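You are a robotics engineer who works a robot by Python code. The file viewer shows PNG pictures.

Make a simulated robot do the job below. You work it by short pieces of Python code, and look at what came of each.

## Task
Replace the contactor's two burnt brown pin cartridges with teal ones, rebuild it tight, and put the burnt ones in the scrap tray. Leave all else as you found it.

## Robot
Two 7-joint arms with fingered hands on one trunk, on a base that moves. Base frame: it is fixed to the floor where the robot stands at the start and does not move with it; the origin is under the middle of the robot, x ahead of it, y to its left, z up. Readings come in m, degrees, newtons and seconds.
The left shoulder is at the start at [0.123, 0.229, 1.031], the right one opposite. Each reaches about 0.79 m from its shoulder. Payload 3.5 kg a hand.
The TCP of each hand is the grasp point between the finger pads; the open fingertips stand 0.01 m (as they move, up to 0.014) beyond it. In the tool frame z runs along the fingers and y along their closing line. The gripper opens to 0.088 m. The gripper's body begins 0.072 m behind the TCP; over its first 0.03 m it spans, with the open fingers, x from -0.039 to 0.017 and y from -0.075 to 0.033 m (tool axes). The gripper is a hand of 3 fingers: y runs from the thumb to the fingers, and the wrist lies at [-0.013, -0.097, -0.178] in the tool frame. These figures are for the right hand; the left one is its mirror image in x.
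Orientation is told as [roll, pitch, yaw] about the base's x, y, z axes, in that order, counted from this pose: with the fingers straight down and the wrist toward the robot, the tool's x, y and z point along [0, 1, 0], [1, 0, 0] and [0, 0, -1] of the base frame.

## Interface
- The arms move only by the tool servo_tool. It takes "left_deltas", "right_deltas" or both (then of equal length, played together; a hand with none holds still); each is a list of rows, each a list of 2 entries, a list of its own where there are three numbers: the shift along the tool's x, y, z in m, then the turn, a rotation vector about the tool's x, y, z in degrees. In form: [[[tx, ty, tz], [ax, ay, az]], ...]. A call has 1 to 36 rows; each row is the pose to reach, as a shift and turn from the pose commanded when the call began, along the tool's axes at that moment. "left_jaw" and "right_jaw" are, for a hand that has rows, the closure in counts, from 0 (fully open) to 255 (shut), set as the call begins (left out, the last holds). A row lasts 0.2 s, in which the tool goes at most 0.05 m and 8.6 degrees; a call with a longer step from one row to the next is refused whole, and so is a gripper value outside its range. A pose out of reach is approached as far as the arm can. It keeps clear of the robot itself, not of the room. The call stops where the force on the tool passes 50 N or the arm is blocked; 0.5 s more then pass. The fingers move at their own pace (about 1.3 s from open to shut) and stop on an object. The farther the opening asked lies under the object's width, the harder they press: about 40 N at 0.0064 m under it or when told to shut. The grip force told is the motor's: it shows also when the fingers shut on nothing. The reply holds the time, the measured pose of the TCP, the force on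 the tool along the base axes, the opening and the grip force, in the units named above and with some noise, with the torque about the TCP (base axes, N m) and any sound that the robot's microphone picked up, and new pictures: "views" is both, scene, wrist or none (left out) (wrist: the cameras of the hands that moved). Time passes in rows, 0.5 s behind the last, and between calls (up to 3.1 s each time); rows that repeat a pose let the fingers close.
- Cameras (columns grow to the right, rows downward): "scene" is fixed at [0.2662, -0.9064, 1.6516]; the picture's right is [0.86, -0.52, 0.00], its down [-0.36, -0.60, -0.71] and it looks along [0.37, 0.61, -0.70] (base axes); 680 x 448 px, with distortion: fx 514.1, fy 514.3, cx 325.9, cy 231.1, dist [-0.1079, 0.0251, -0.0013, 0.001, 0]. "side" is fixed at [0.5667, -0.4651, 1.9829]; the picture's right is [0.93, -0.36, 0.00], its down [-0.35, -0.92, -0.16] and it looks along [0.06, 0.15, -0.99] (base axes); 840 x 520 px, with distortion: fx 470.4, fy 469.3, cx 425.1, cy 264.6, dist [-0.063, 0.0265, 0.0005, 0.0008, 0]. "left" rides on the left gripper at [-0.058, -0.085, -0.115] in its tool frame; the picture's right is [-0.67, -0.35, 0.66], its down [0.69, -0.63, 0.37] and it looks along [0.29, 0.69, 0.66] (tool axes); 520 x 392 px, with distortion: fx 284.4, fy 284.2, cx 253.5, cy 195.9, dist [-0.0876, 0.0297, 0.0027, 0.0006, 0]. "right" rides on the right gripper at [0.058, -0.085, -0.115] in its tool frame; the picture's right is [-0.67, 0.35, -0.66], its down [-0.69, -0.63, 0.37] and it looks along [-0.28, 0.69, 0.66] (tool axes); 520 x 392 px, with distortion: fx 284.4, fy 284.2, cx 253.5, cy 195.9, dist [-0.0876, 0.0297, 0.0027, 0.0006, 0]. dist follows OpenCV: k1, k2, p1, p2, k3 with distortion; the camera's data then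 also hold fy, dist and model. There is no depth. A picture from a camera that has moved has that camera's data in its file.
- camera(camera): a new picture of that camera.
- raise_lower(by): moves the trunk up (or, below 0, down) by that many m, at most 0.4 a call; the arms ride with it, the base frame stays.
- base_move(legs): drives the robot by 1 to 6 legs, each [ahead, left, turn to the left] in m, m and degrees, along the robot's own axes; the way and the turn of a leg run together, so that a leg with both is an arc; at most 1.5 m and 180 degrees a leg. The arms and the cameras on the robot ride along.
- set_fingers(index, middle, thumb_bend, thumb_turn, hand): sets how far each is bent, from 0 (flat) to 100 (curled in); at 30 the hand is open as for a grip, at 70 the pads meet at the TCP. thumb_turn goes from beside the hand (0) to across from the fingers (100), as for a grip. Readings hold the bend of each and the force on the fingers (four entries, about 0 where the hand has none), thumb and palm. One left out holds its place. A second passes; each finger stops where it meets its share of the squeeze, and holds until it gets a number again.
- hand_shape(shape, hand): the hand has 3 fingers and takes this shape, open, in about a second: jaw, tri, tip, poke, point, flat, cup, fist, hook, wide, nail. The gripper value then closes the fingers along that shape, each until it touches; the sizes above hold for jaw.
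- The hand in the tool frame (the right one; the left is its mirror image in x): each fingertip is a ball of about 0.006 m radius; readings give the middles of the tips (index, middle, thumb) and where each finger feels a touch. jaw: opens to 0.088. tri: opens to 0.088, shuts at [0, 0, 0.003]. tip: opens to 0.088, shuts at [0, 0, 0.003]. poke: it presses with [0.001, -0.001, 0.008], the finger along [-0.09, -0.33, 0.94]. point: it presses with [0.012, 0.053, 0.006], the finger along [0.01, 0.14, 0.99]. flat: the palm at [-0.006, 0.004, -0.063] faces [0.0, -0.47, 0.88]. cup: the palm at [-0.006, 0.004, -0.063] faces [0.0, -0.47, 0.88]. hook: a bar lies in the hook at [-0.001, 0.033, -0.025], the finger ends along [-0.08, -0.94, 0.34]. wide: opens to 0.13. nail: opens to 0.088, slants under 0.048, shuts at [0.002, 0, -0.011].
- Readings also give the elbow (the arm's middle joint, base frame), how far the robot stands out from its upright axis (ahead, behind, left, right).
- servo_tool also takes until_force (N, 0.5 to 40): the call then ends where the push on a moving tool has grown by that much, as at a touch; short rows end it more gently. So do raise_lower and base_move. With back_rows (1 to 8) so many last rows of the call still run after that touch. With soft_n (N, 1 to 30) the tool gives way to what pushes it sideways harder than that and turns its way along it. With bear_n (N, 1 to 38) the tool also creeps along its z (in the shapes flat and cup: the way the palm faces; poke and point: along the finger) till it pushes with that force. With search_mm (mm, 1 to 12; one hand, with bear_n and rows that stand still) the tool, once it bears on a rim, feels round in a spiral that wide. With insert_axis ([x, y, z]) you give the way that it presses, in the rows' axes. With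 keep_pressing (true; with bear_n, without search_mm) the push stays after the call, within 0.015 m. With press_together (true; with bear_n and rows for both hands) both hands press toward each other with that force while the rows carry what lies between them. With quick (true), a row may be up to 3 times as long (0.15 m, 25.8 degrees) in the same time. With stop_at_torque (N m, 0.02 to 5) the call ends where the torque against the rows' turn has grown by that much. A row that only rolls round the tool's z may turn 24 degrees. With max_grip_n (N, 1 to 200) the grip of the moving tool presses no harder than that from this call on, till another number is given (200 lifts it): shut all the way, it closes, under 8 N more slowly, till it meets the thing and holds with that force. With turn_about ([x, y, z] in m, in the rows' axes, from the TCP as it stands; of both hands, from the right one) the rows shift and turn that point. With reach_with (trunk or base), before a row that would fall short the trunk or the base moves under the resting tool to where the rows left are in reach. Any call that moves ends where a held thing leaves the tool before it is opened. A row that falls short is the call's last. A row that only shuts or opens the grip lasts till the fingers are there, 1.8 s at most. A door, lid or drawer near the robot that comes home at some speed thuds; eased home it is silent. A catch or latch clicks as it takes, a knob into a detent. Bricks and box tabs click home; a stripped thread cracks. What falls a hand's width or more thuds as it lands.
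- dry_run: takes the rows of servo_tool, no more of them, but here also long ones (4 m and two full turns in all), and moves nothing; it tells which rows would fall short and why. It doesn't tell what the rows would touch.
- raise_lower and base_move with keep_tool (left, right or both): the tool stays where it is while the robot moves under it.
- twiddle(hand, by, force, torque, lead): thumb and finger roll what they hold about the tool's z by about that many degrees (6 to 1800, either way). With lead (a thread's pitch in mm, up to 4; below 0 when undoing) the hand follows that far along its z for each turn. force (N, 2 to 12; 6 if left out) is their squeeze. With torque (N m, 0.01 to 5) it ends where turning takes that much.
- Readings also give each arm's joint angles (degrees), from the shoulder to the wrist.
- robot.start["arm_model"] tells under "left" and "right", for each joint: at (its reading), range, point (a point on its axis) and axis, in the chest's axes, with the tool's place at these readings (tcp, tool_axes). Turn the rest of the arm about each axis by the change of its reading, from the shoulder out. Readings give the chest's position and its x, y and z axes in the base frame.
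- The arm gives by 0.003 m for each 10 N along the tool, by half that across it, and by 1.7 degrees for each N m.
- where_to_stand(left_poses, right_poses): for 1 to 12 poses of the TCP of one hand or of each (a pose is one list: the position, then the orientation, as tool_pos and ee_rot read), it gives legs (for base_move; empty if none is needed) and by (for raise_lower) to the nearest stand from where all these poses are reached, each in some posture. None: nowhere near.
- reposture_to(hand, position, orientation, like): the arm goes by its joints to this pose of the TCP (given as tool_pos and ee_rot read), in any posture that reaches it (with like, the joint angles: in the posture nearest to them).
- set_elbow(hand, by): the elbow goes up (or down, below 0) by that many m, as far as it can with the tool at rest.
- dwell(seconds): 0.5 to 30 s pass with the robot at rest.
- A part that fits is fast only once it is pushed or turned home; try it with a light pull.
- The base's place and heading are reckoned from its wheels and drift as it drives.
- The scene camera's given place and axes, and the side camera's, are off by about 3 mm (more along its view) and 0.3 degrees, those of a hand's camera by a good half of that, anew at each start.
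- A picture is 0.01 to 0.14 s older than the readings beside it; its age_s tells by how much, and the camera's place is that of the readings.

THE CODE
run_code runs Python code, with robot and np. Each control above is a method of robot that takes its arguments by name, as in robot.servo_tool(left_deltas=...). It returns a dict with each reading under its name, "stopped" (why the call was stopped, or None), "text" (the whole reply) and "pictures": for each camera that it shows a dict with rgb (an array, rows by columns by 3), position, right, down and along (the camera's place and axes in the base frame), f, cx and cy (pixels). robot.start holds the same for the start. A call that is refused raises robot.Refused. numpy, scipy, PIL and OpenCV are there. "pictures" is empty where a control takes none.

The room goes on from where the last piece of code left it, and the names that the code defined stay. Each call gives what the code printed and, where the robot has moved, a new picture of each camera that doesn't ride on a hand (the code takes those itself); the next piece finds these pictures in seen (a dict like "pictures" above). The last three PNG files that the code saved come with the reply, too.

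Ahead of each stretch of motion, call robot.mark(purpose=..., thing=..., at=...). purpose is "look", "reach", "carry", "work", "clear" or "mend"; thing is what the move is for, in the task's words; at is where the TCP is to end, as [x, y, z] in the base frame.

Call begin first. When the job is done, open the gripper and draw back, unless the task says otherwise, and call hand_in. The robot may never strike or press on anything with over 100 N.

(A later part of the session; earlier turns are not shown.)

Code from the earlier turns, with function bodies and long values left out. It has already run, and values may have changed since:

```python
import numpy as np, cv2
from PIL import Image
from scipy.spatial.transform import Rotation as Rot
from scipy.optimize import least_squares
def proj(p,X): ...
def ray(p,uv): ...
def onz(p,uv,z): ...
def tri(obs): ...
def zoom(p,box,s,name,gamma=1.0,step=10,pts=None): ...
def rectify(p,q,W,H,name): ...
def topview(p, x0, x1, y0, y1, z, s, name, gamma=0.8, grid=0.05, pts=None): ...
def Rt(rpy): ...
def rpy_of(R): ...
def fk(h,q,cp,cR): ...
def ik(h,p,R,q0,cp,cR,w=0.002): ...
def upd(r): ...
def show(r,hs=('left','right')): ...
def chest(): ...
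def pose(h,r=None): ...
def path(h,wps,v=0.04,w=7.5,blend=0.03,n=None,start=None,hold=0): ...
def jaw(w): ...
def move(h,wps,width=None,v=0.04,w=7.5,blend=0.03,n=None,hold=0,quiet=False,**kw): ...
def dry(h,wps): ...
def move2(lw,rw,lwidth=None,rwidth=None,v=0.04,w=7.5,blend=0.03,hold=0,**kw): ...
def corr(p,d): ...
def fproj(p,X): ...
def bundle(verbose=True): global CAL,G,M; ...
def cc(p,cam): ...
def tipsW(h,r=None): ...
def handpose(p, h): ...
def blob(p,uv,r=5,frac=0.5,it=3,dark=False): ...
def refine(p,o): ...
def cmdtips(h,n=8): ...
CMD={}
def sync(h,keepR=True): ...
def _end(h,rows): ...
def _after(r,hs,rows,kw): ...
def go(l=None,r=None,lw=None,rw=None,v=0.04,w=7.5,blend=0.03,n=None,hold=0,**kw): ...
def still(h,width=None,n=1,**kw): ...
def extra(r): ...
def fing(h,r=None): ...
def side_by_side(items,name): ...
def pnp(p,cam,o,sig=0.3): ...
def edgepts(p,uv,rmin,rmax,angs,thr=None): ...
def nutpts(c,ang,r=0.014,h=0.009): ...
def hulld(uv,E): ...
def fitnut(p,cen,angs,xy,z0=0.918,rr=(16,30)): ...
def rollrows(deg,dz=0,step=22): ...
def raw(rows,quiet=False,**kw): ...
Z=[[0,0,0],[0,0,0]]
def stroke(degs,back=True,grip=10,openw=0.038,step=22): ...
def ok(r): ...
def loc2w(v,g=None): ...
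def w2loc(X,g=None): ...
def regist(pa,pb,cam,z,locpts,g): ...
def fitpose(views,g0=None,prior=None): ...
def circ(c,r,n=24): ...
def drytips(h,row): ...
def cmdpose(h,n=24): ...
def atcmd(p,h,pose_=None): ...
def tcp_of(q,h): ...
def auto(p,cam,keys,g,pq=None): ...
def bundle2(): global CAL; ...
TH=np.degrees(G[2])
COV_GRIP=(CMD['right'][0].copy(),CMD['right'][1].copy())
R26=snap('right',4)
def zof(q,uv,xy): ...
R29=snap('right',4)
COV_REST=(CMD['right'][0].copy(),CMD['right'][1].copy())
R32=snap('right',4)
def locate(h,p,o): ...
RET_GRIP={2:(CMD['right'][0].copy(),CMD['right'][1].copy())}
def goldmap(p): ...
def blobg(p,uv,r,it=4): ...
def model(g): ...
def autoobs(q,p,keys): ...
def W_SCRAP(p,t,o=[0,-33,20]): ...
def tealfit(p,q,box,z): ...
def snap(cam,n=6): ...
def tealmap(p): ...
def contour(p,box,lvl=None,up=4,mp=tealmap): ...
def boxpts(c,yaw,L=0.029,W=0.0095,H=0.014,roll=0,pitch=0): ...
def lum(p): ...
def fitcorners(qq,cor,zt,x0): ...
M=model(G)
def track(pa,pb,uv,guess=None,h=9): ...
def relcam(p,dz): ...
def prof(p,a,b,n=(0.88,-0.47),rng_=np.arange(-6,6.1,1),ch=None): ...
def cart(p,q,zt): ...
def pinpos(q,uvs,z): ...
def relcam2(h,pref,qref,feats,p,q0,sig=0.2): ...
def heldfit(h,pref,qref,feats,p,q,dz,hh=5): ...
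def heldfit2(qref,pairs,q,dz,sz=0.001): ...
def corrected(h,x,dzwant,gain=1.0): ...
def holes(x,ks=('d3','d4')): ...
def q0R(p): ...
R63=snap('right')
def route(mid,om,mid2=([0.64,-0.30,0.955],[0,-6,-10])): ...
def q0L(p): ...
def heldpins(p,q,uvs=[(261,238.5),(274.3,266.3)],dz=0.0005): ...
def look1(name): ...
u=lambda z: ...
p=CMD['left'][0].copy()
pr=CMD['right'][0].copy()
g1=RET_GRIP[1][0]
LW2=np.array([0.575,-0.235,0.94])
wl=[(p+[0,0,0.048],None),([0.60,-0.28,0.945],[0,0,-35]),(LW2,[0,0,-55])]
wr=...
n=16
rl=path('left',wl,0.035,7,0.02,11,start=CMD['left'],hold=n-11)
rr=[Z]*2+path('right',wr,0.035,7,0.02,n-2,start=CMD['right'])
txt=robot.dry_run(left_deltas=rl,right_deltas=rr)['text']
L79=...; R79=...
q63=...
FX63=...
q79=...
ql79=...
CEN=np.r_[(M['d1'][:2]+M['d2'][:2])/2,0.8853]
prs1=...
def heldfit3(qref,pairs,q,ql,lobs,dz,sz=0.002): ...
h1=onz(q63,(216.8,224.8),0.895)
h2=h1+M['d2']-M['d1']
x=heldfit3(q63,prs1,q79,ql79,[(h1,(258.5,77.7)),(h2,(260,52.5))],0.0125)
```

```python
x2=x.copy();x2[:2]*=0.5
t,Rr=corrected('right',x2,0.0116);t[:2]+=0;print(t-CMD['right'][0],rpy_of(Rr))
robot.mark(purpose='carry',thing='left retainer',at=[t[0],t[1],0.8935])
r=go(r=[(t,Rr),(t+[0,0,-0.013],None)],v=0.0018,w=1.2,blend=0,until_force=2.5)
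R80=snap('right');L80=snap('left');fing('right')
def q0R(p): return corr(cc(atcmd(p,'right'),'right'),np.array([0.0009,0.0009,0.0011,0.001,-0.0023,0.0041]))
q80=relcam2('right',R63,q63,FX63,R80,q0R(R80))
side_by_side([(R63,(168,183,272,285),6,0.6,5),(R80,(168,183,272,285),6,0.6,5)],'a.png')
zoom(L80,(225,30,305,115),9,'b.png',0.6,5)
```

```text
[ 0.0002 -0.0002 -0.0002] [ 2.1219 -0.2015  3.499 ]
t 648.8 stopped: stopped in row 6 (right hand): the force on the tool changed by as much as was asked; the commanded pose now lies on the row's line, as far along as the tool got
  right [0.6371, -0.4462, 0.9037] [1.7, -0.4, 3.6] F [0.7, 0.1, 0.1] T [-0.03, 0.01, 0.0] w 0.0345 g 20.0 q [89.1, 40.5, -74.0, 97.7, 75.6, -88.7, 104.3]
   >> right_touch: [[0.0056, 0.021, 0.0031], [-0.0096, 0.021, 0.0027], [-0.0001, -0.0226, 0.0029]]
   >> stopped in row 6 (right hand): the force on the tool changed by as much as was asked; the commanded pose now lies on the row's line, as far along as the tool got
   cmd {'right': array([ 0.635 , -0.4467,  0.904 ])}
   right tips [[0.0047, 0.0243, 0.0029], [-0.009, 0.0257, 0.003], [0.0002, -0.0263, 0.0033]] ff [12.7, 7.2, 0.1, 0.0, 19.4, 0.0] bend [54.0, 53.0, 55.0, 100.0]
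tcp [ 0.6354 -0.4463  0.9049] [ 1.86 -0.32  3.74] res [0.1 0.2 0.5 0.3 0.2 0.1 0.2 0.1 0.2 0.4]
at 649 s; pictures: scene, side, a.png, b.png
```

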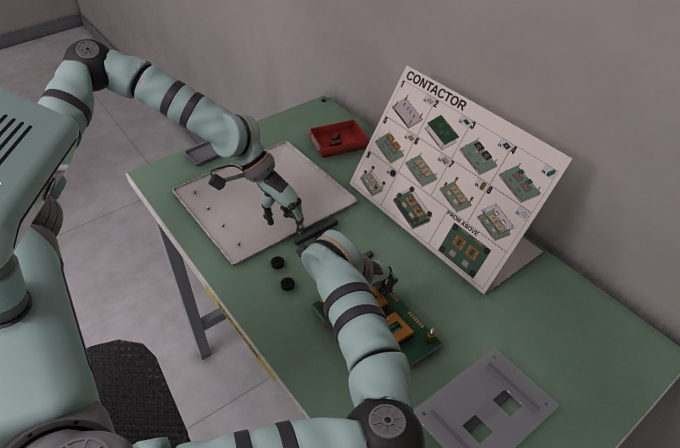

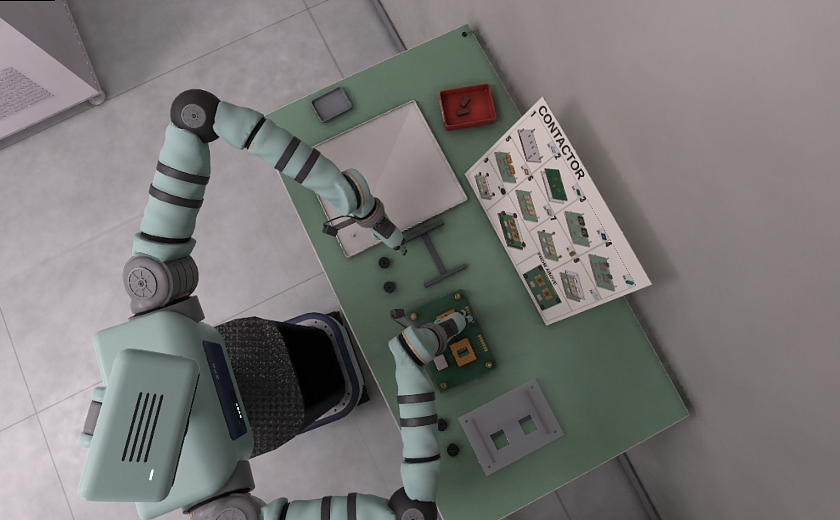

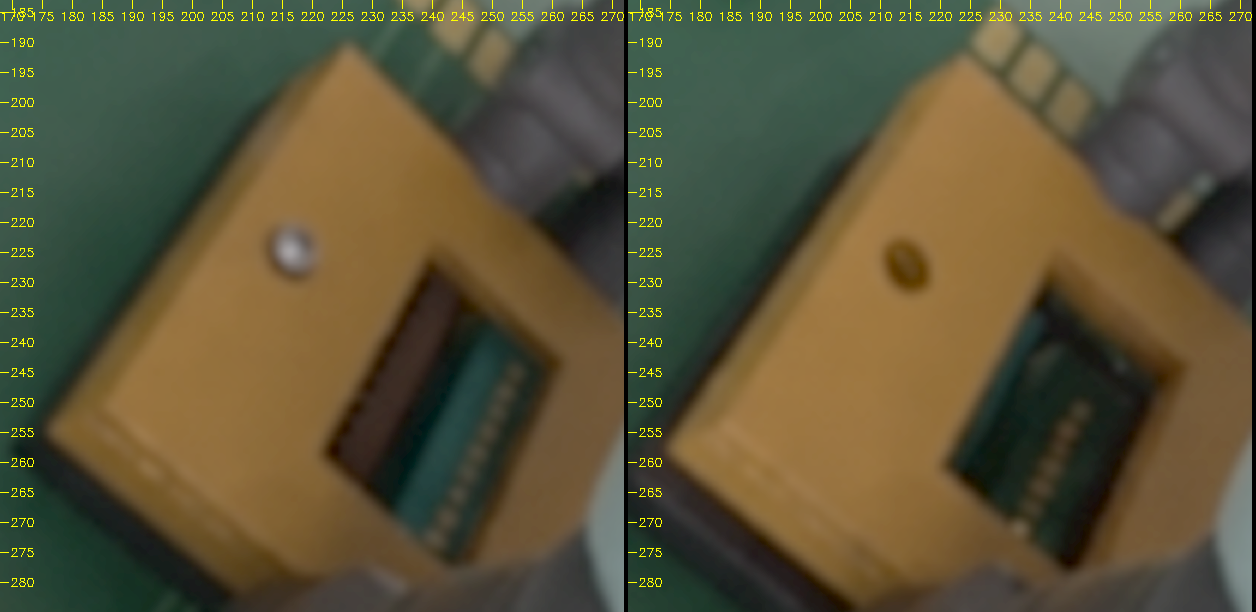

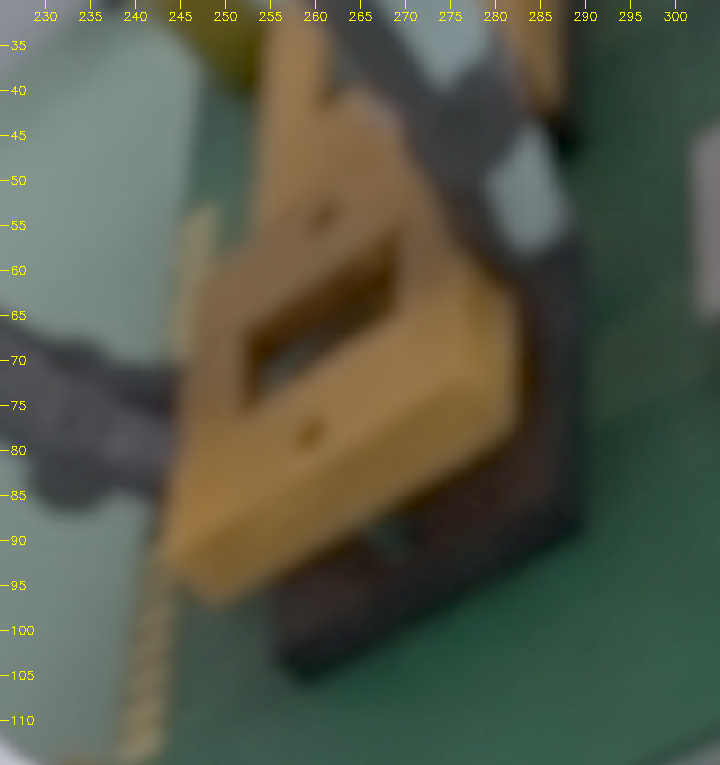

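```python
U=[track(R79,R80,b,h=4) for a,b,z in prs1];print((np.array(U)-[b for a,b,z in prs1]).round(1).tolist())
U[4]=np.array(prs1[4][1])+[0.2,0.2]
prs80=[(a,tuple(u),z) for (a,b,z),u in zip(prs1,U)]
lo=[(h1,track(L79,L80,(258.5,77.7),h=3)),(h2,track(L79,L80,(260,52.5),h=3))];print(lo)
print([ (track(L79,L80,u,h=6)-u).round(2) for u in[(315,57),(222,112),(234.7,146)]])
x=heldfit3(q63,prs80,q80,ql79,lo,0.0101,0.0005);holes(x,('d1','d2'))
```

```text
[[0.1, 0.4], [0.3, 0.3], [-0.2, 0.4], [0.2, 0.2], [5.3, -8.3], [0.4, 0.5], [0.4, 0.5]]
[(array([ 0.6349, -0.4279,  0.895 ]), array([259.3099,  78.1696])), (array([ 0.637, -0.468,  0.895]), array([260.8344,  54.042 ]))]
[array([-0.04, -0.2 ]), array([ 0.13, -0.03]), array([-0.06,  0.01])]
held: d [-0.0007  0.0003  0.0102] rot [0.06 0.17 0.29] sd [0.0003 0.0002 0.0003] [0.53 0.48 0.22] res [0.7 0.3 0.  0.2 0.1 0.2 0.1] [[-0.1, 0.5], [0.1, -0.1]]
d1 hole bottom offset [-0.0008  0.0003  0.0102]
d2 hole bottom offset [-0.0006  0.0003  0.0102]
at 649 s; pictures: none, as the robot has not moved
```

```python
p=CMD['right'][0].copy();t=p+[0.0007,-0.0002,0]
robot.mark(purpose='work',thing='left retainer',at=[t[0],t[1],0.8935])
r=go(r=[(t,None)],n=3,blend=0,hold=7,bear_n=2.5)
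R81=snap('right');L81=snap('left');fing('right')
q81=relcam2('right',R63,q63,FX63,R81,q0R(R81))
side_by_side([(R63,(168,183,272,285),6,0.6,5),(R81,(168,183,272,285),6,0.6,5)],'a.png')
zoom(L81,(225,30,305,115),9,'b.png',0.6,5)
```

```text
t 651.0 stopped: None
  right [0.6374, -0.447, 0.902] [1.9, -0.4, 3.5] F [0.6, -0.8, 2.0] T [0.05, -0.03, -0.01] w 0.0345 g 19.8 q [88.8, 40.4, -74.1, 97.5, 75.2, -88.4, 104.2]
   >> left_mean force: [-0.25, 0.04, -0.16]
   >> right_mean force: [0.82, -0.45, 0.97]
   >> right_touch: [[0.0052, 0.0217, 0.0027], [-0.0095, 0.0205, 0.0033], [0.0001, -0.0222, 0.0032]]
   cmd {'right': array([ 0.6355, -0.4467,  0.9011])}
   right tips [[0.0047, 0.0243, 0.0029], [-0.009, 0.0257, 0.003], [0.0002, -0.0263, 0.0033]] ff [13.2, 7.0, 0.0, 0.1, 19.3, 0.0] bend [54.0, 53.0, 55.0, 100.0]
tcp [ 0.6364 -0.4469  0.902 ] [ 1.9  -0.31  3.69] res [0.1 0.2 0.8 0.2 0.1 0.3 0.3 0.1 0.4 0.4]
at 651 s; pictures: scene, side, a.png, b.png
```

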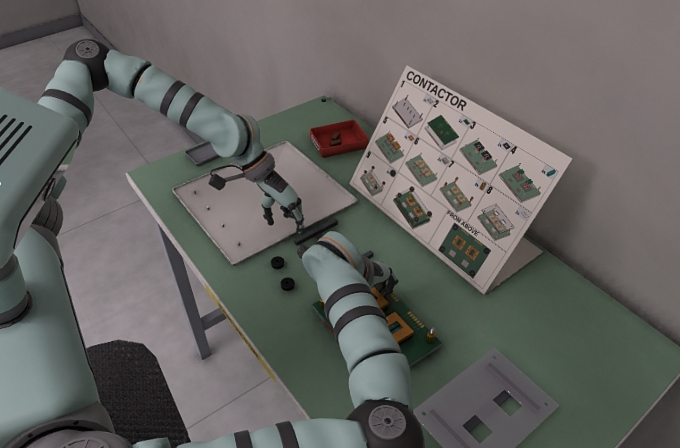

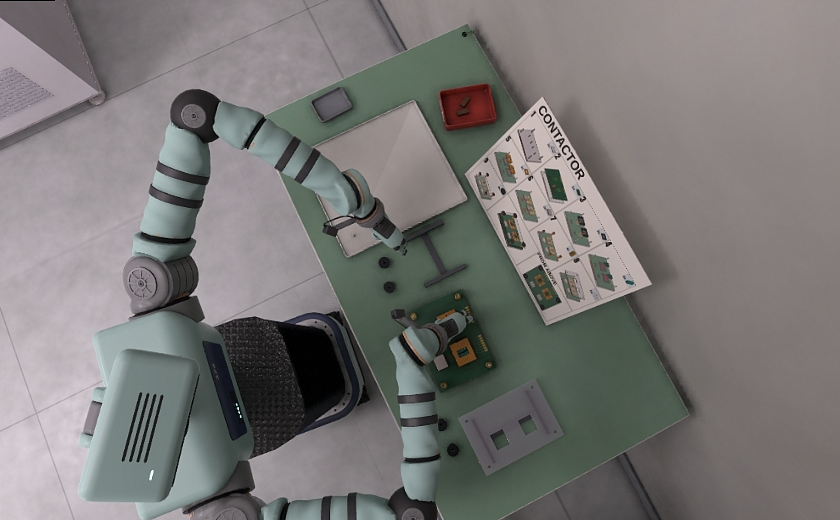

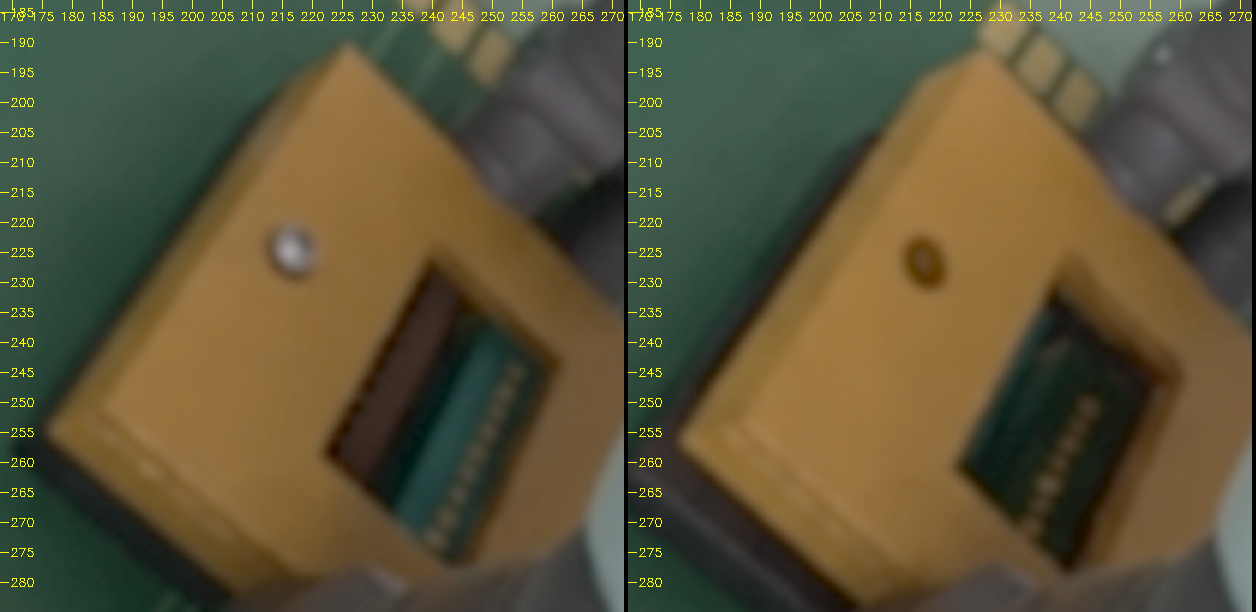

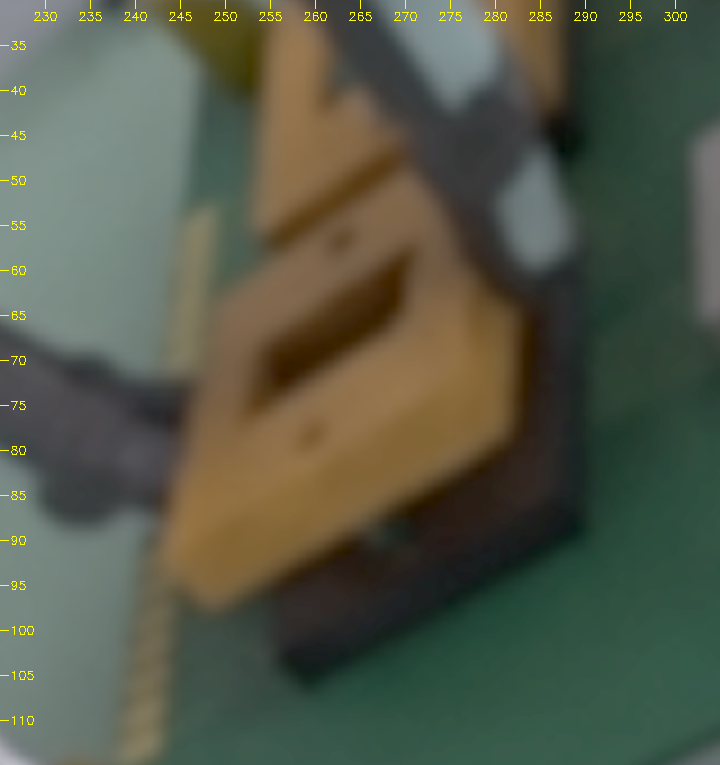

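```python
U2=[track(R80,R81,b,h=4) for a,b,z in prs80];print((np.array(U2)-[b for a,b,z in prs80]).round(1).tolist())
U2[4]=np.array([227.3,191.3])
prs81=[(a,tuple(u),z) for (a,b,z),u in zip(prs1,U2)]
lo=[(h1,track(L79,L81,(258.5,77.7),h=2)),(h2,np.array([262.7,56.5]))];print(lo)
x=heldfit3(q63,prs81,q81,ql79,lo,0.008,0.002);holes(x,('d1','d2'))
zoom(R81,(165,183,285,295),8,'a.png',0.55,5,pts=U2)
```

```text
[[3.0, -0.5], [1.9, 0.3], [0.2, 0.2], [2.2, -0.2], [1.7, -0.9], [0.0, 1.0], [2.0, -1.4]]
[(array([ 0.6349, -0.4279,  0.895 ]), array([259.5363,  78.2625])), (array([ 0.637, -0.468,  0.895]), array([262.7,  56.5]))]
held: d [ 0.0009 -0.0003  0.0074] rot [ 3.21 -2.24  0.43] sd [0.0004 0.0002 0.0004] [0.53 0.52 0.22] res [0.4 0.8 0.7 0.4 0.4 1.4 0.9] [[0.1, 1.2], [-0.3, -0.3]]
d1 hole bottom offset [ 0.0007 -0.0003  0.0085]
d2 hole bottom offset [ 0.0011 -0.0002  0.0063]
at 651 s; pictures: a.png
```

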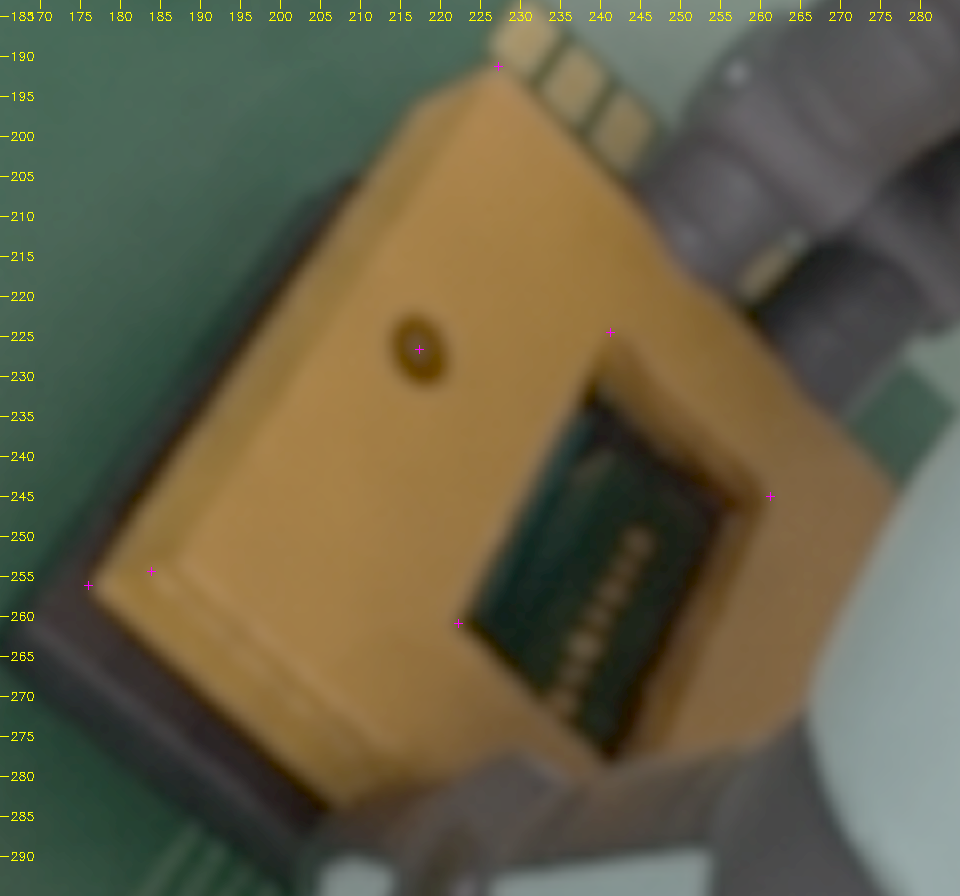

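```python
U2[5]=np.array([187.2,252.8]);U2[6]=np.array([176.3,256.3])
prs81=[(a,tuple(u),z) for (a,b,z),u in zip(prs1,U2)]
x=heldfit3(q63,prs81,q81,ql79,lo,0.008,0.002);holes(x,('d1','d2'))
```

```text
held: d [ 0.0005 -0.0001  0.0076] rot [4.09 0.3  0.4 ] sd [0.0004 0.0002 0.0004] [0.51 0.49 0.21] res [0.5 0.2 0.2 0.5 0.2 0.1 0.3] [[-0.3, 0.9], [-0.2, -0.2]]
d1 hole bottom offset [ 0.0004 -0.0002  0.009 ]
d2 hole bottom offset [ 0.0006 -0.0001  0.0062]
at 651 s; pictures: none, as the robot has not moved
```

```python
x2=x.copy();x2[:2]-=[0.0005,-0.0001];x2[5]*=0.8
t,Rr=corrected('right',x2,0.0088);t[2]+=0.0008;print(t-CMD['right'][0],rpy_of(Rr))
r=go(r=[(t,Rr),(t+[0,0,-0.0105],None)],v=0.002,w=1.6,blend=0,until_force=3.5)
R82=snap('right');L82=snap('left');fing('right')
q82=relcam2('right',R63,q63,FX63,R82,q0R(R82))
side_by_side([(R63,(168,183,272,285),6,0.6,5),(R82,(168,183,272,285),6,0.6,5)],'a.png')
zoom(L82,(225,30,305,115),9,'b.png',0.6,5)
```

```text
[-0.      0.0006  0.0019] [-1.9828 -0.2607  3.1991]
t 653.0 stopped: stopped in row 7 (right hand): the force on the tool changed by as much as was asked; the commanded pose now lies on the row's line, as far along as the tool got
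  right [0.636, -0.4466, 0.9004] [-2.0, -0.2, 3.4] F [0.7, -0.8, -0.8] T [0.02, 0.0, -0.02] w 0.0341 g 20.3 q [90.4, 38.6, -75.6, 96.2, 76.7, -92.2, 105.0]
   >> right_touch: [[0.0065, 0.0209, 0.0034], [-0.0104, 0.0206, 0.0036], [-0.0001, -0.0231, 0.0031]]
   >> stopped in row 7 (right hand): the force on the tool changed by as much as was asked; the commanded pose now lies on the row's line, as far along as the tool got
   cmd {'right': array([ 0.636 , -0.446 ,  0.9012])}
   right tips [[0.0057, 0.0239, 0.0035], [-0.0101, 0.0244, 0.0043], [0.0002, -0.0263, 0.0033]] ff [12.9, 6.6, 0.1, 0.0, 18.7, 0.1] bend [53.0, 53.0, 55.0, 100.0]
tcp [ 0.6358 -0.4464  0.9008] [-1.99 -0.35  3.63] res [0.2 0.2 2.2 0.2 0.2 0.2 0.6 0.  0.4 0. ]
at 653 s; pictures: scene, side, a.png, b.png
```

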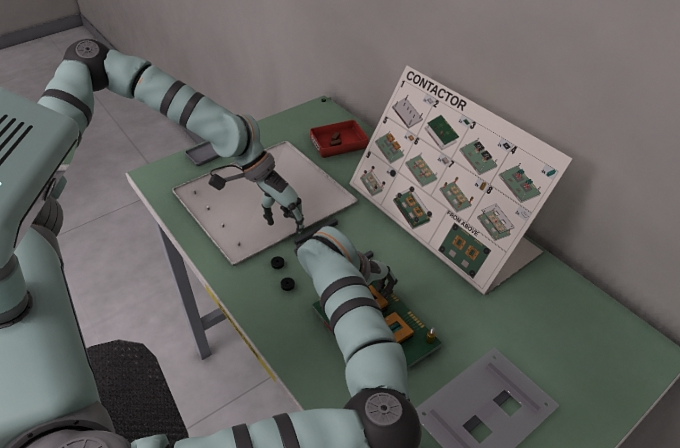

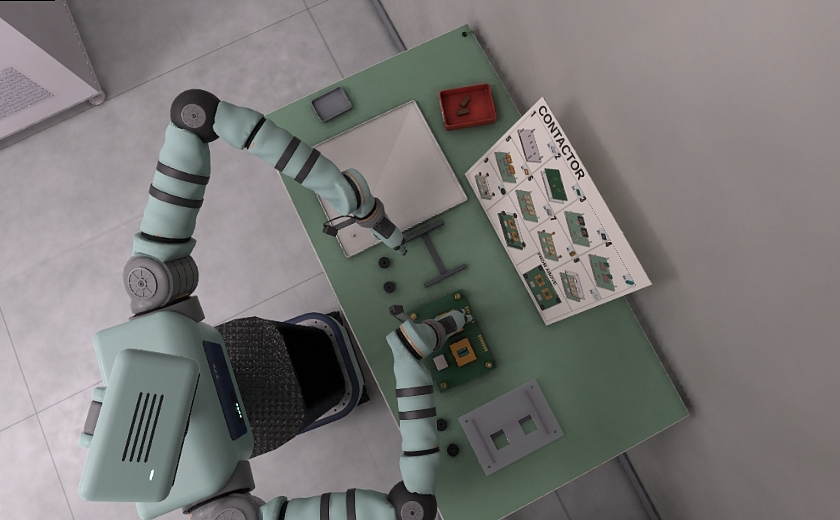

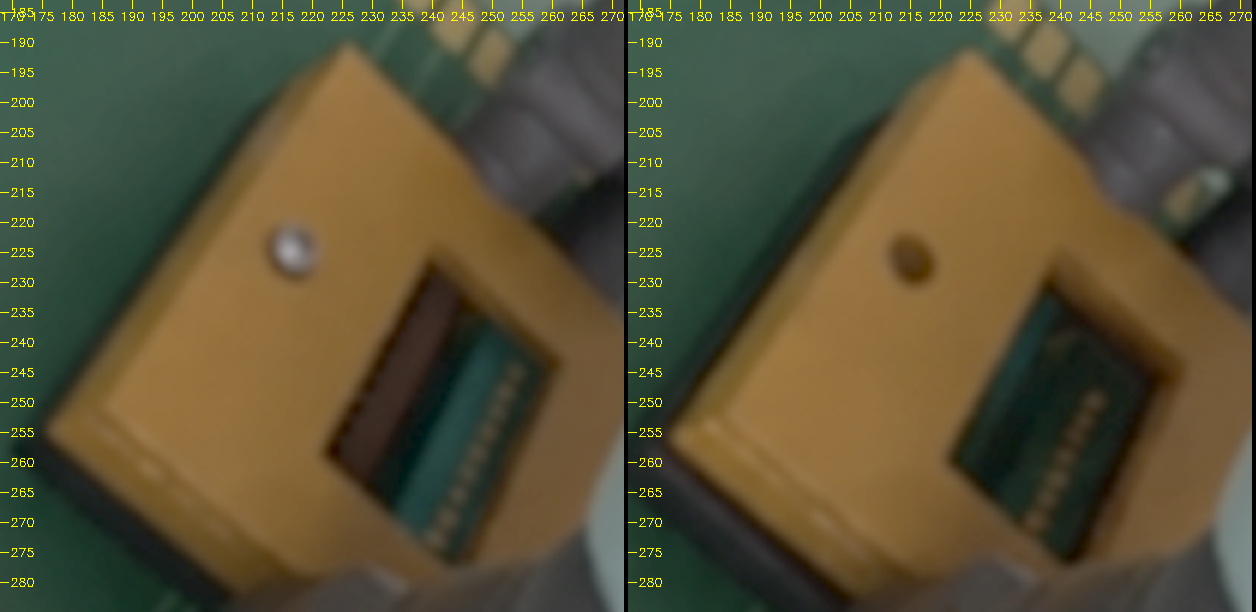

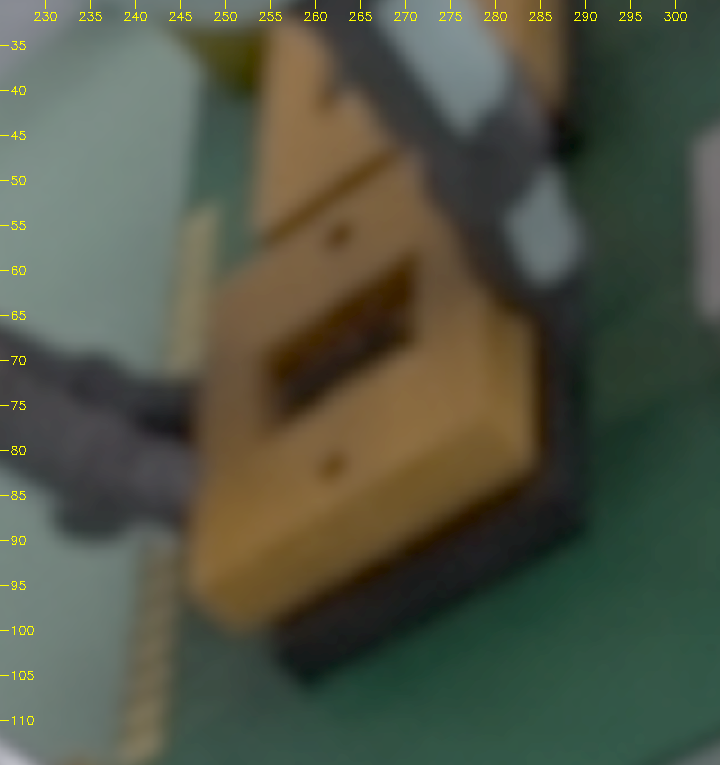

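```python
U3=[track(R79,R82,b,h=4) for a,b,z in prs1];print((np.array(U3)-[b for a,b,z in prs1]).round(1).tolist())
U3[4]=np.array([225,190.6])
prs82=[(a,tuple(u),z) for (a,b,z),u in zip(prs1,U3)]
lo=[(h1,np.array([261.9,81.7])),(h2,np.array([262.4,56.1]))]
x=heldfit3(q63,prs82,q82,ql79,lo,0.0065,0.002);holes(x,('d1','d2'))
zoom(R82,(165,183,285,295),8,'a.png',0.55,5,pts=U3)
```

```text
[[1.0, -0.6], [0.6, -0.7], [-0.2, 0.0], [0.6, -0.4], [5.2, -3.9], [0.3, -1.3], [1.0, -1.1]]
held: d [-0.     -0.      0.0064] rot [-3.03 -0.18 -0.27] sd [0.0004 0.0002 0.0004] [0.53 0.51 0.22] res [0.3 0.3 0.1 0.4 0.5 0.3 0.6] [[-0.2, 0.4], [-0.1, -0.2]]
d1 hole bottom offset [ 0.0001 -0.0001  0.0053]
d2 hole bottom offset [-0.0001 -0.      0.0074]
at 653 s; pictures: a.png
```

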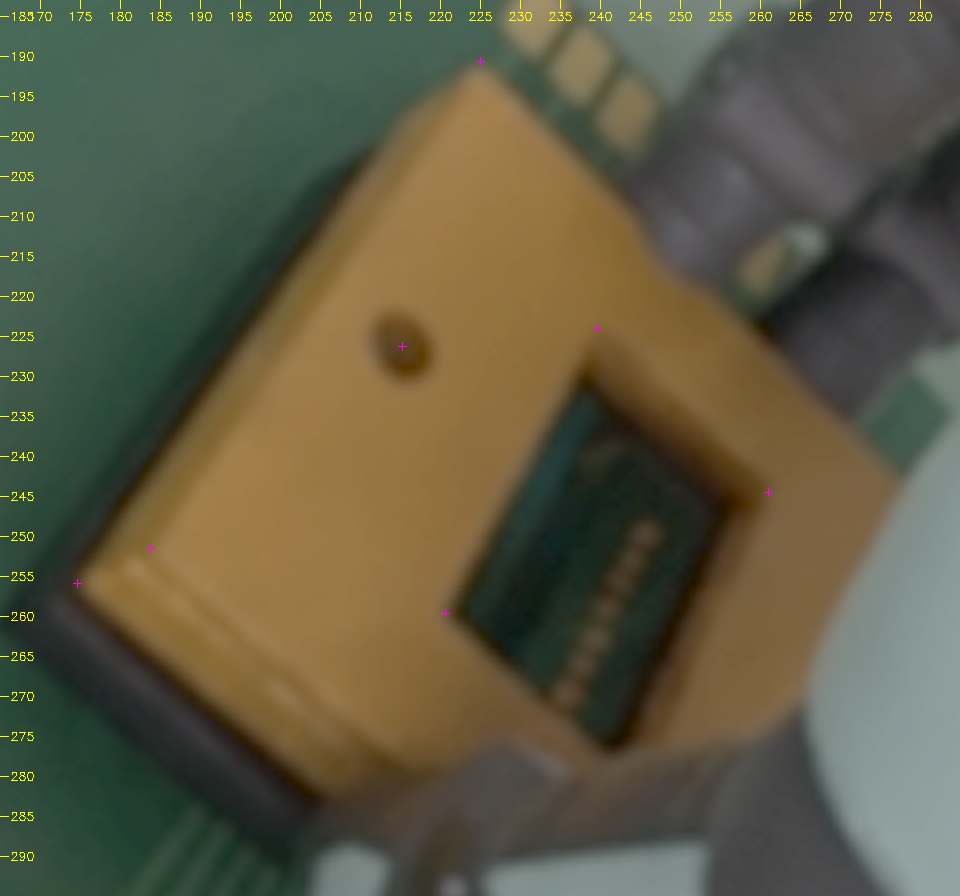

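```python
x2=x.copy();x2[:2]=0;x2[3]*=0.85;x2[4:]=0
t,Rr=corrected('right',x2,0.0064);print(t-CMD['right'][0],rpy_of(Rr))
r=go(r=[(t,Rr),(t+[0,0,-0.0085],None)],v=0.002,w=1.6,blend=0,until_force=5)
R83=snap('right');L83=snap('left');fing('right')
q83=relcam2('right',R63,q63,FX63,R83,q0R(R83))
side_by_side([(R63,(168,183,272,285),6,0.6,5),(R83,(168,183,272,285),6,0.6,5)],'a.png')
zoom(L83,(225,30,305,115),9,'b.png',0.6,5)
```

```text
[ 0.     -0.0004  0.0001] [ 0.5864 -0.404   3.1842]
t 654.7 stopped: None
  right [0.6366, -0.4472, 0.8939] [0.4, -0.6, 3.1] F [1.1, -1.2, 1.7] T [0.0, 0.01, -0.03] w 0.0335 g 20.2 q [88.6, 39.3, -75.0, 96.9, 74.4, -89.7, 105.3]
   >> right_touch: [[0.0057, 0.0216, 0.0027], [-0.0093, 0.022, 0.0036], [0.0004, -0.022, 0.003]]
   cmd {'right': array([ 0.6357, -0.4466,  0.8927])}
   right tips [[0.0065, 0.0253, 0.0033], [-0.0091, 0.025, 0.0038], [0.0002, -0.0263, 0.0033]] ff [13.3, 7.1, 0.1, 0.0, 19.1, 0.0] bend [53.0, 52.0, 55.0, 100.0]
tcp [ 0.6357 -0.4467  0.8938] [ 0.32 -0.41  3.21] res [0.1 0.2 0.3 0.2 0.3 0.1 0.1 0.1 0.3 0.1]
at 655 s; pictures: scene, side, a.png, b.png
```

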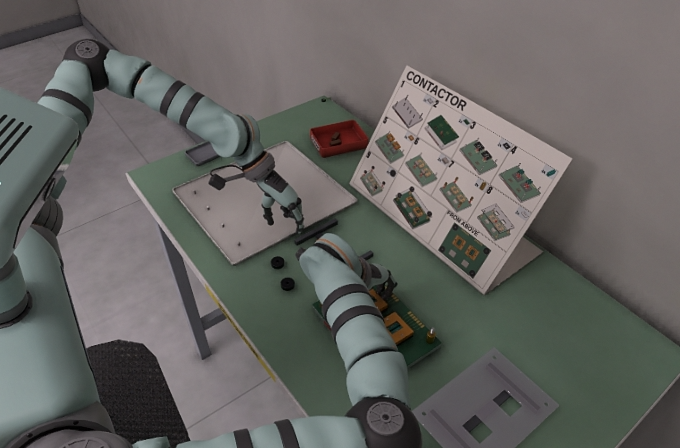

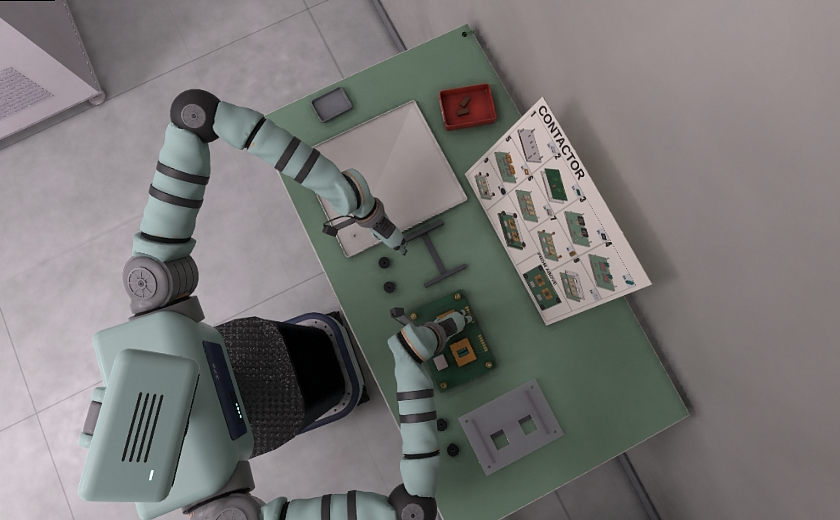

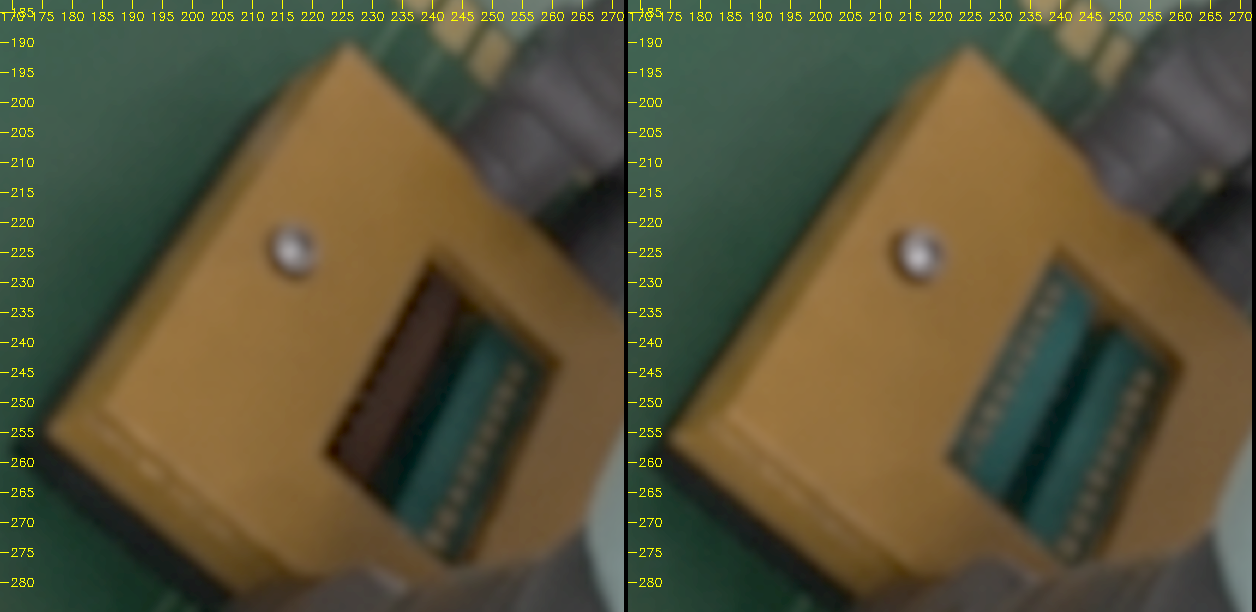

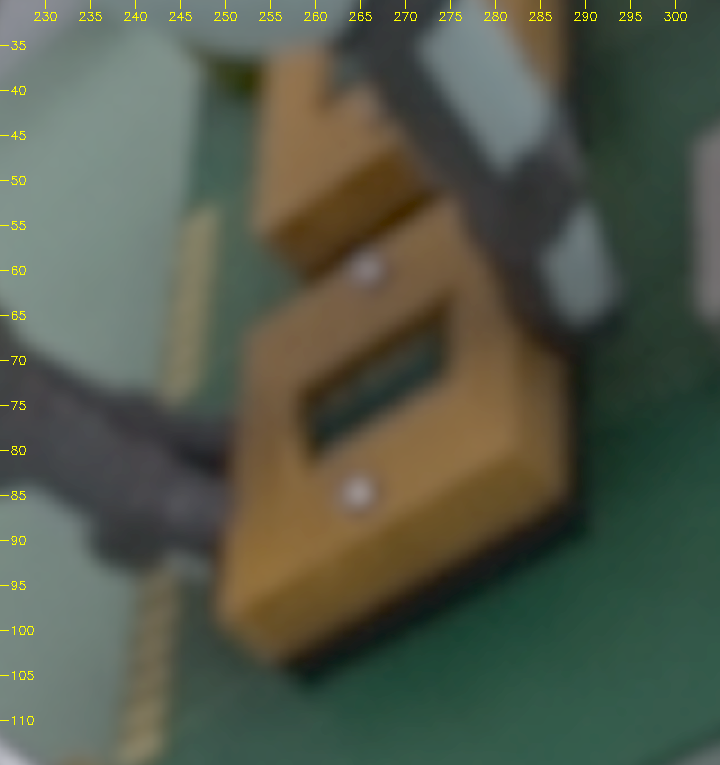

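```python
p=CMD['right'][0].copy()
robot.mark(purpose='work',thing='left retainer',at=p.tolist())
r=still('right',None,4,bear_n=12)
p=CMD['right'][0].copy()
robot.mark(purpose='clear',thing='left retainer',at=[p[0],p[1],0.935])
r=go(r=[([p[0],p[1],0.8927],None)],n=2,blend=0)
p=CMD['right'][0].copy();print(COV_REST,COV_GRIP)
cr=COV_REST[0]
wps=[(p+[0,0,0.045],None),([0.668,-0.66,0.938],[0,0,5.7]),(cr+[0,0,0.045],None),(cr+[0,0,0.018],None)]
rows=[Z,Z]+path('right',wps,0.035,6,0.02,start=CMD['right']);txt=robot.dry_run(right_deltas=rows)['text'];print(len(rows),txt)
robot.mark(purpose='reach',thing='cover',at=(cr+[0,0,0.018]).tolist())
r=raw({'right':rows},right_jaw=jaw(0.054));fing('right')
R84=snap('right');L84=snap('left');D84=snap('side');S84=snap('scene')
zoom(R84,(0,0,520,392),2,'a.png',0.8,20)
side_by_side([(S84,(305,265,450,390),5,0.8,10),(L84,(200,0,370,160),4,0.7,10)],'b.png')
ks=[k for k in globals() if k[0] in 'LR' and k[1:].isdigit() and isinstance(globals()[k],dict) and 22<=int(k[1:])<34]
for k in ks: print(k,np.round(globals()[k]['position'],3))
```

```text
t 655.7 stopped: None
  right [0.6356, -0.4472, 0.8922] [0.3, -0.8, 3.1] F [1.0, -2.3, 12.4] T [0.0, -0.04, -0.06] w 0.0339 g 20.1 q [88.3, 39.1, -75.0, 96.6, 73.8, -89.4, 105.2]
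   >> left_mean force: [0.01, 0.0, 0.13]
   >> right_mean force: [0.63, -1.57, 7.99]
   >> right_touch: [[0.0061, 0.0215, 0.0029], [-0.0083, 0.0219, 0.0041], [-0.0001, -0.0217, 0.0026]]
t 656.3 stopped: None
  right [0.6371, -0.4467, 0.8931] [0.3, -0.6, 3.1] F [-1.2, -0.9, 3.0] T [-0.02, 0.0, -0.02] w 0.0339 g 19.9 q [88.5, 39.3, -74.9, 96.7, 74.4, -89.6, 105.0]
   >> right_touch: [[0.0058, 0.0211, 0.0032], [-0.0093, 0.0204, 0.0041], [-0.0002, -0.0228, 0.0034]]
   cmd {'right': array([ 0.6359, -0.4468,  0.8927])}
(array([ 0.6823, -0.7275,  0.8761]), array([[-0.0993,  0.9951, -0.    ],
       [ 0.9951,  0.0993, -0.    ],
       [ 0.    , -0.    , -1.    ]])) (array([ 0.6348, -0.4839,  0.9045]), array([[-0.9986, -0.0534, -0.    ],
       [-0.0534,  0.9986, -0.    ],
       [-0.    ,  0.    , -1.    ]]))
14 every row is in reach
right fingertips at the last pose, as now bent (base frame): [[0.705, -0.719, 0.892], [0.708, -0.734, 0.891], [0.656, -0.73, 0.892]]
t 661.0 stopped: None
  right [0.683, -0.7269, 0.894] [-0.3, -0.1, 5.6] F [0.3, -0.2, -0.7] T [0.01, -0.02, -0.03] w 0.0555 g 0.0 q [72.9, 71.9, -64.5, 91.0, 82.7, -60.7, 54.2]
   right tips [[0.005, 0.0336, 0.0035], [-0.009, 0.0335, 0.0025], [0.0, -0.034, 0.0029]] ff [0.0, 0.1, 0.0, 0.1, 0.0, 0.0] bend [45.0, 46.0, 44.0, 99.0]
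R22 [ 0.641 -0.664  1.046]
R23 [ 0.438 -0.735  0.988]
R24 [ 0.581 -0.573  1.061]
L24 [ 0.447 -0.305  1.07 ]
R25 [ 0.581 -0.573  1.02 ]
L25 [ 0.447 -0.305  1.07 ]
R26 [ 0.58  -0.573  1.02 ]
L26 [ 0.447 -0.305  1.071]
R27 [ 0.581 -0.573  1.043]
L27 [ 0.447 -0.305  1.071]
L28 [ 0.447 -0.305  1.071]
R28 [ 0.581 -0.573  1.043]
R29 [ 0.582 -0.573  1.065]
L29 [ 0.447 -0.305  1.071]
R30 [ 0.591 -0.679  1.005]
R31 [ 0.591 -0.68   0.992]
R32 [ 0.591 -0.68   0.992]
L32 [ 0.446 -0.305  1.071]
R33 [ 0.551 -0.468  1.03 ]
at 661 s; pictures: scene, side, a.png, b.png
```

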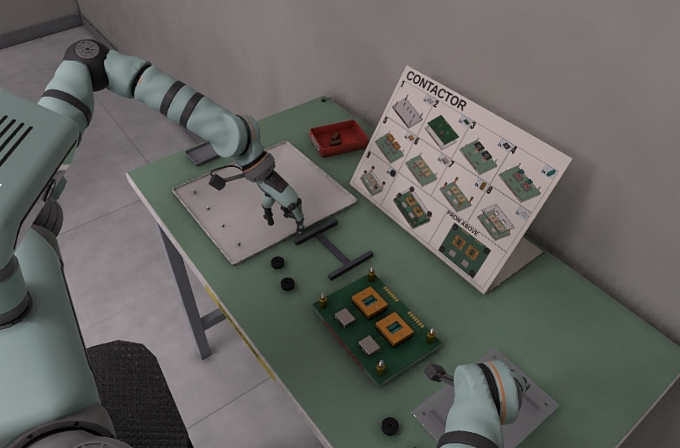

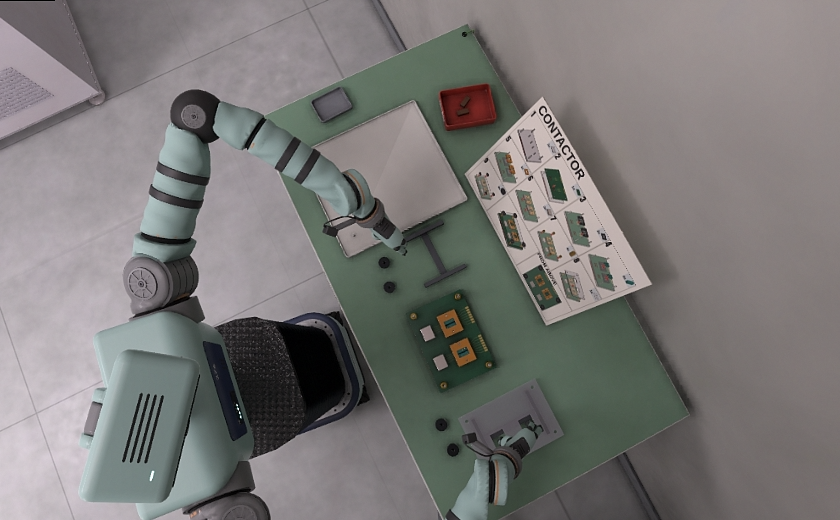

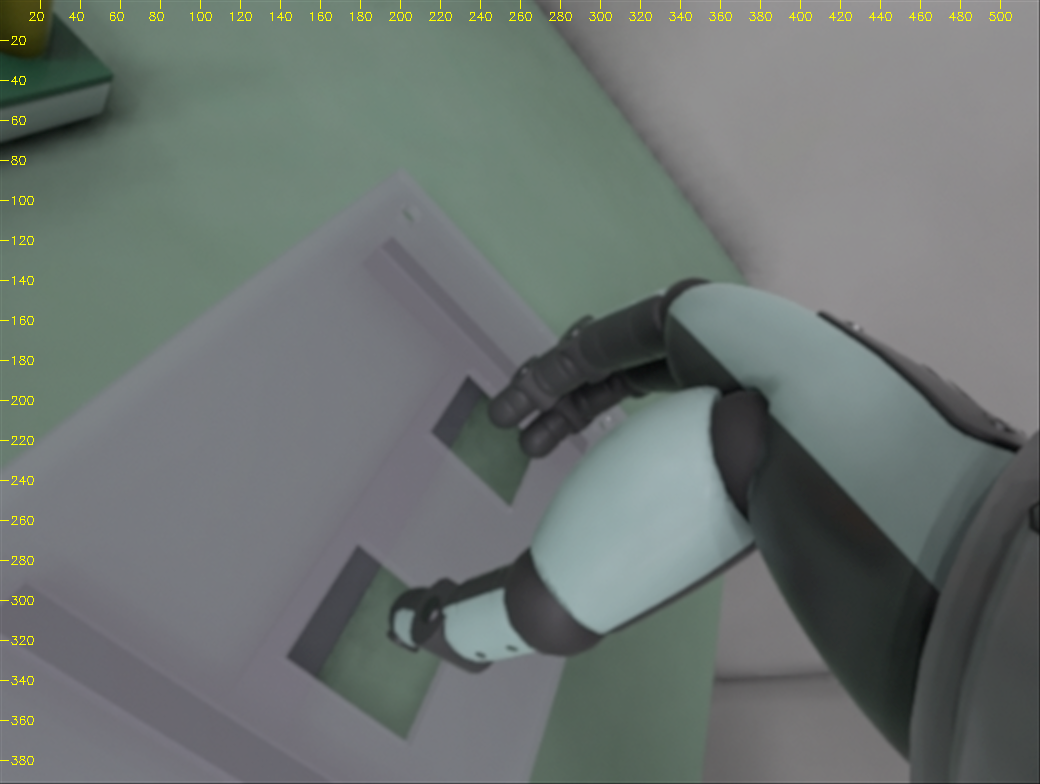

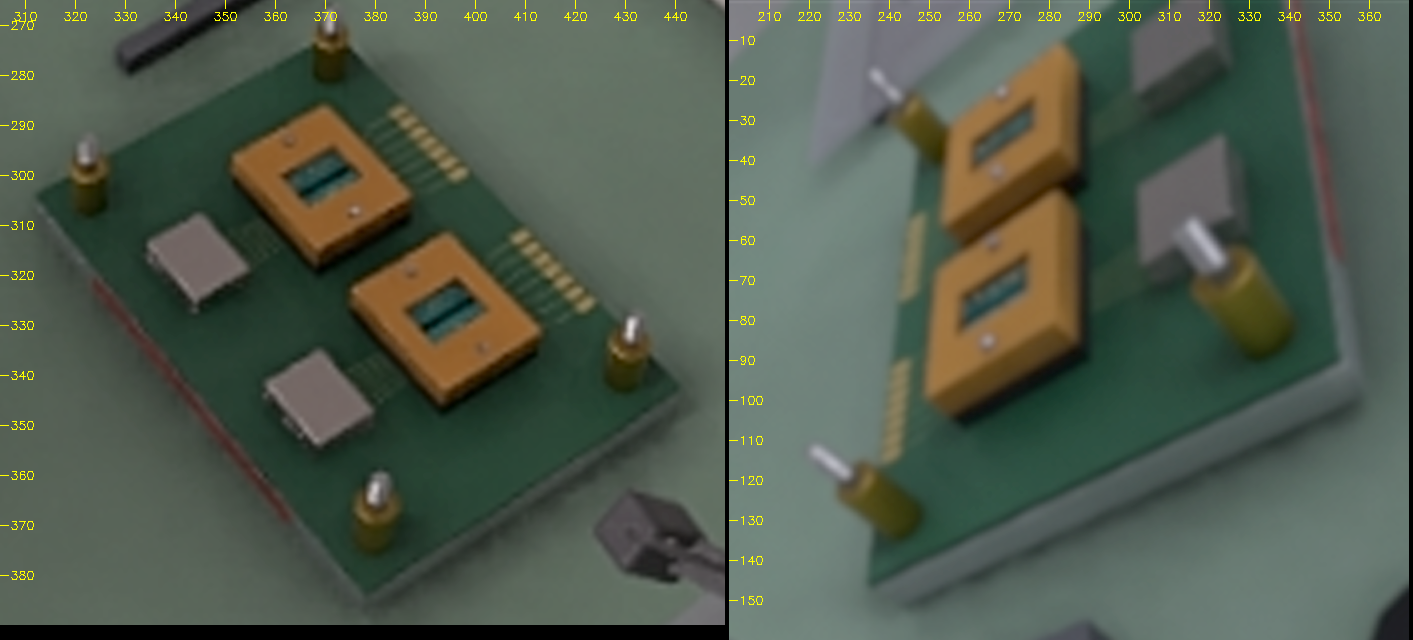

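```python
zoom(R26,(0,0,520,392),2,'a.png',0.8,20)
zoom(R29,(0,0,520,392),2,'b.png',0.8,20)
zoom(R32,(0,0,520,392),2,'c.png',0.8,20)
```

```text
at 661 s; pictures: a.png, b.png, c.png
```

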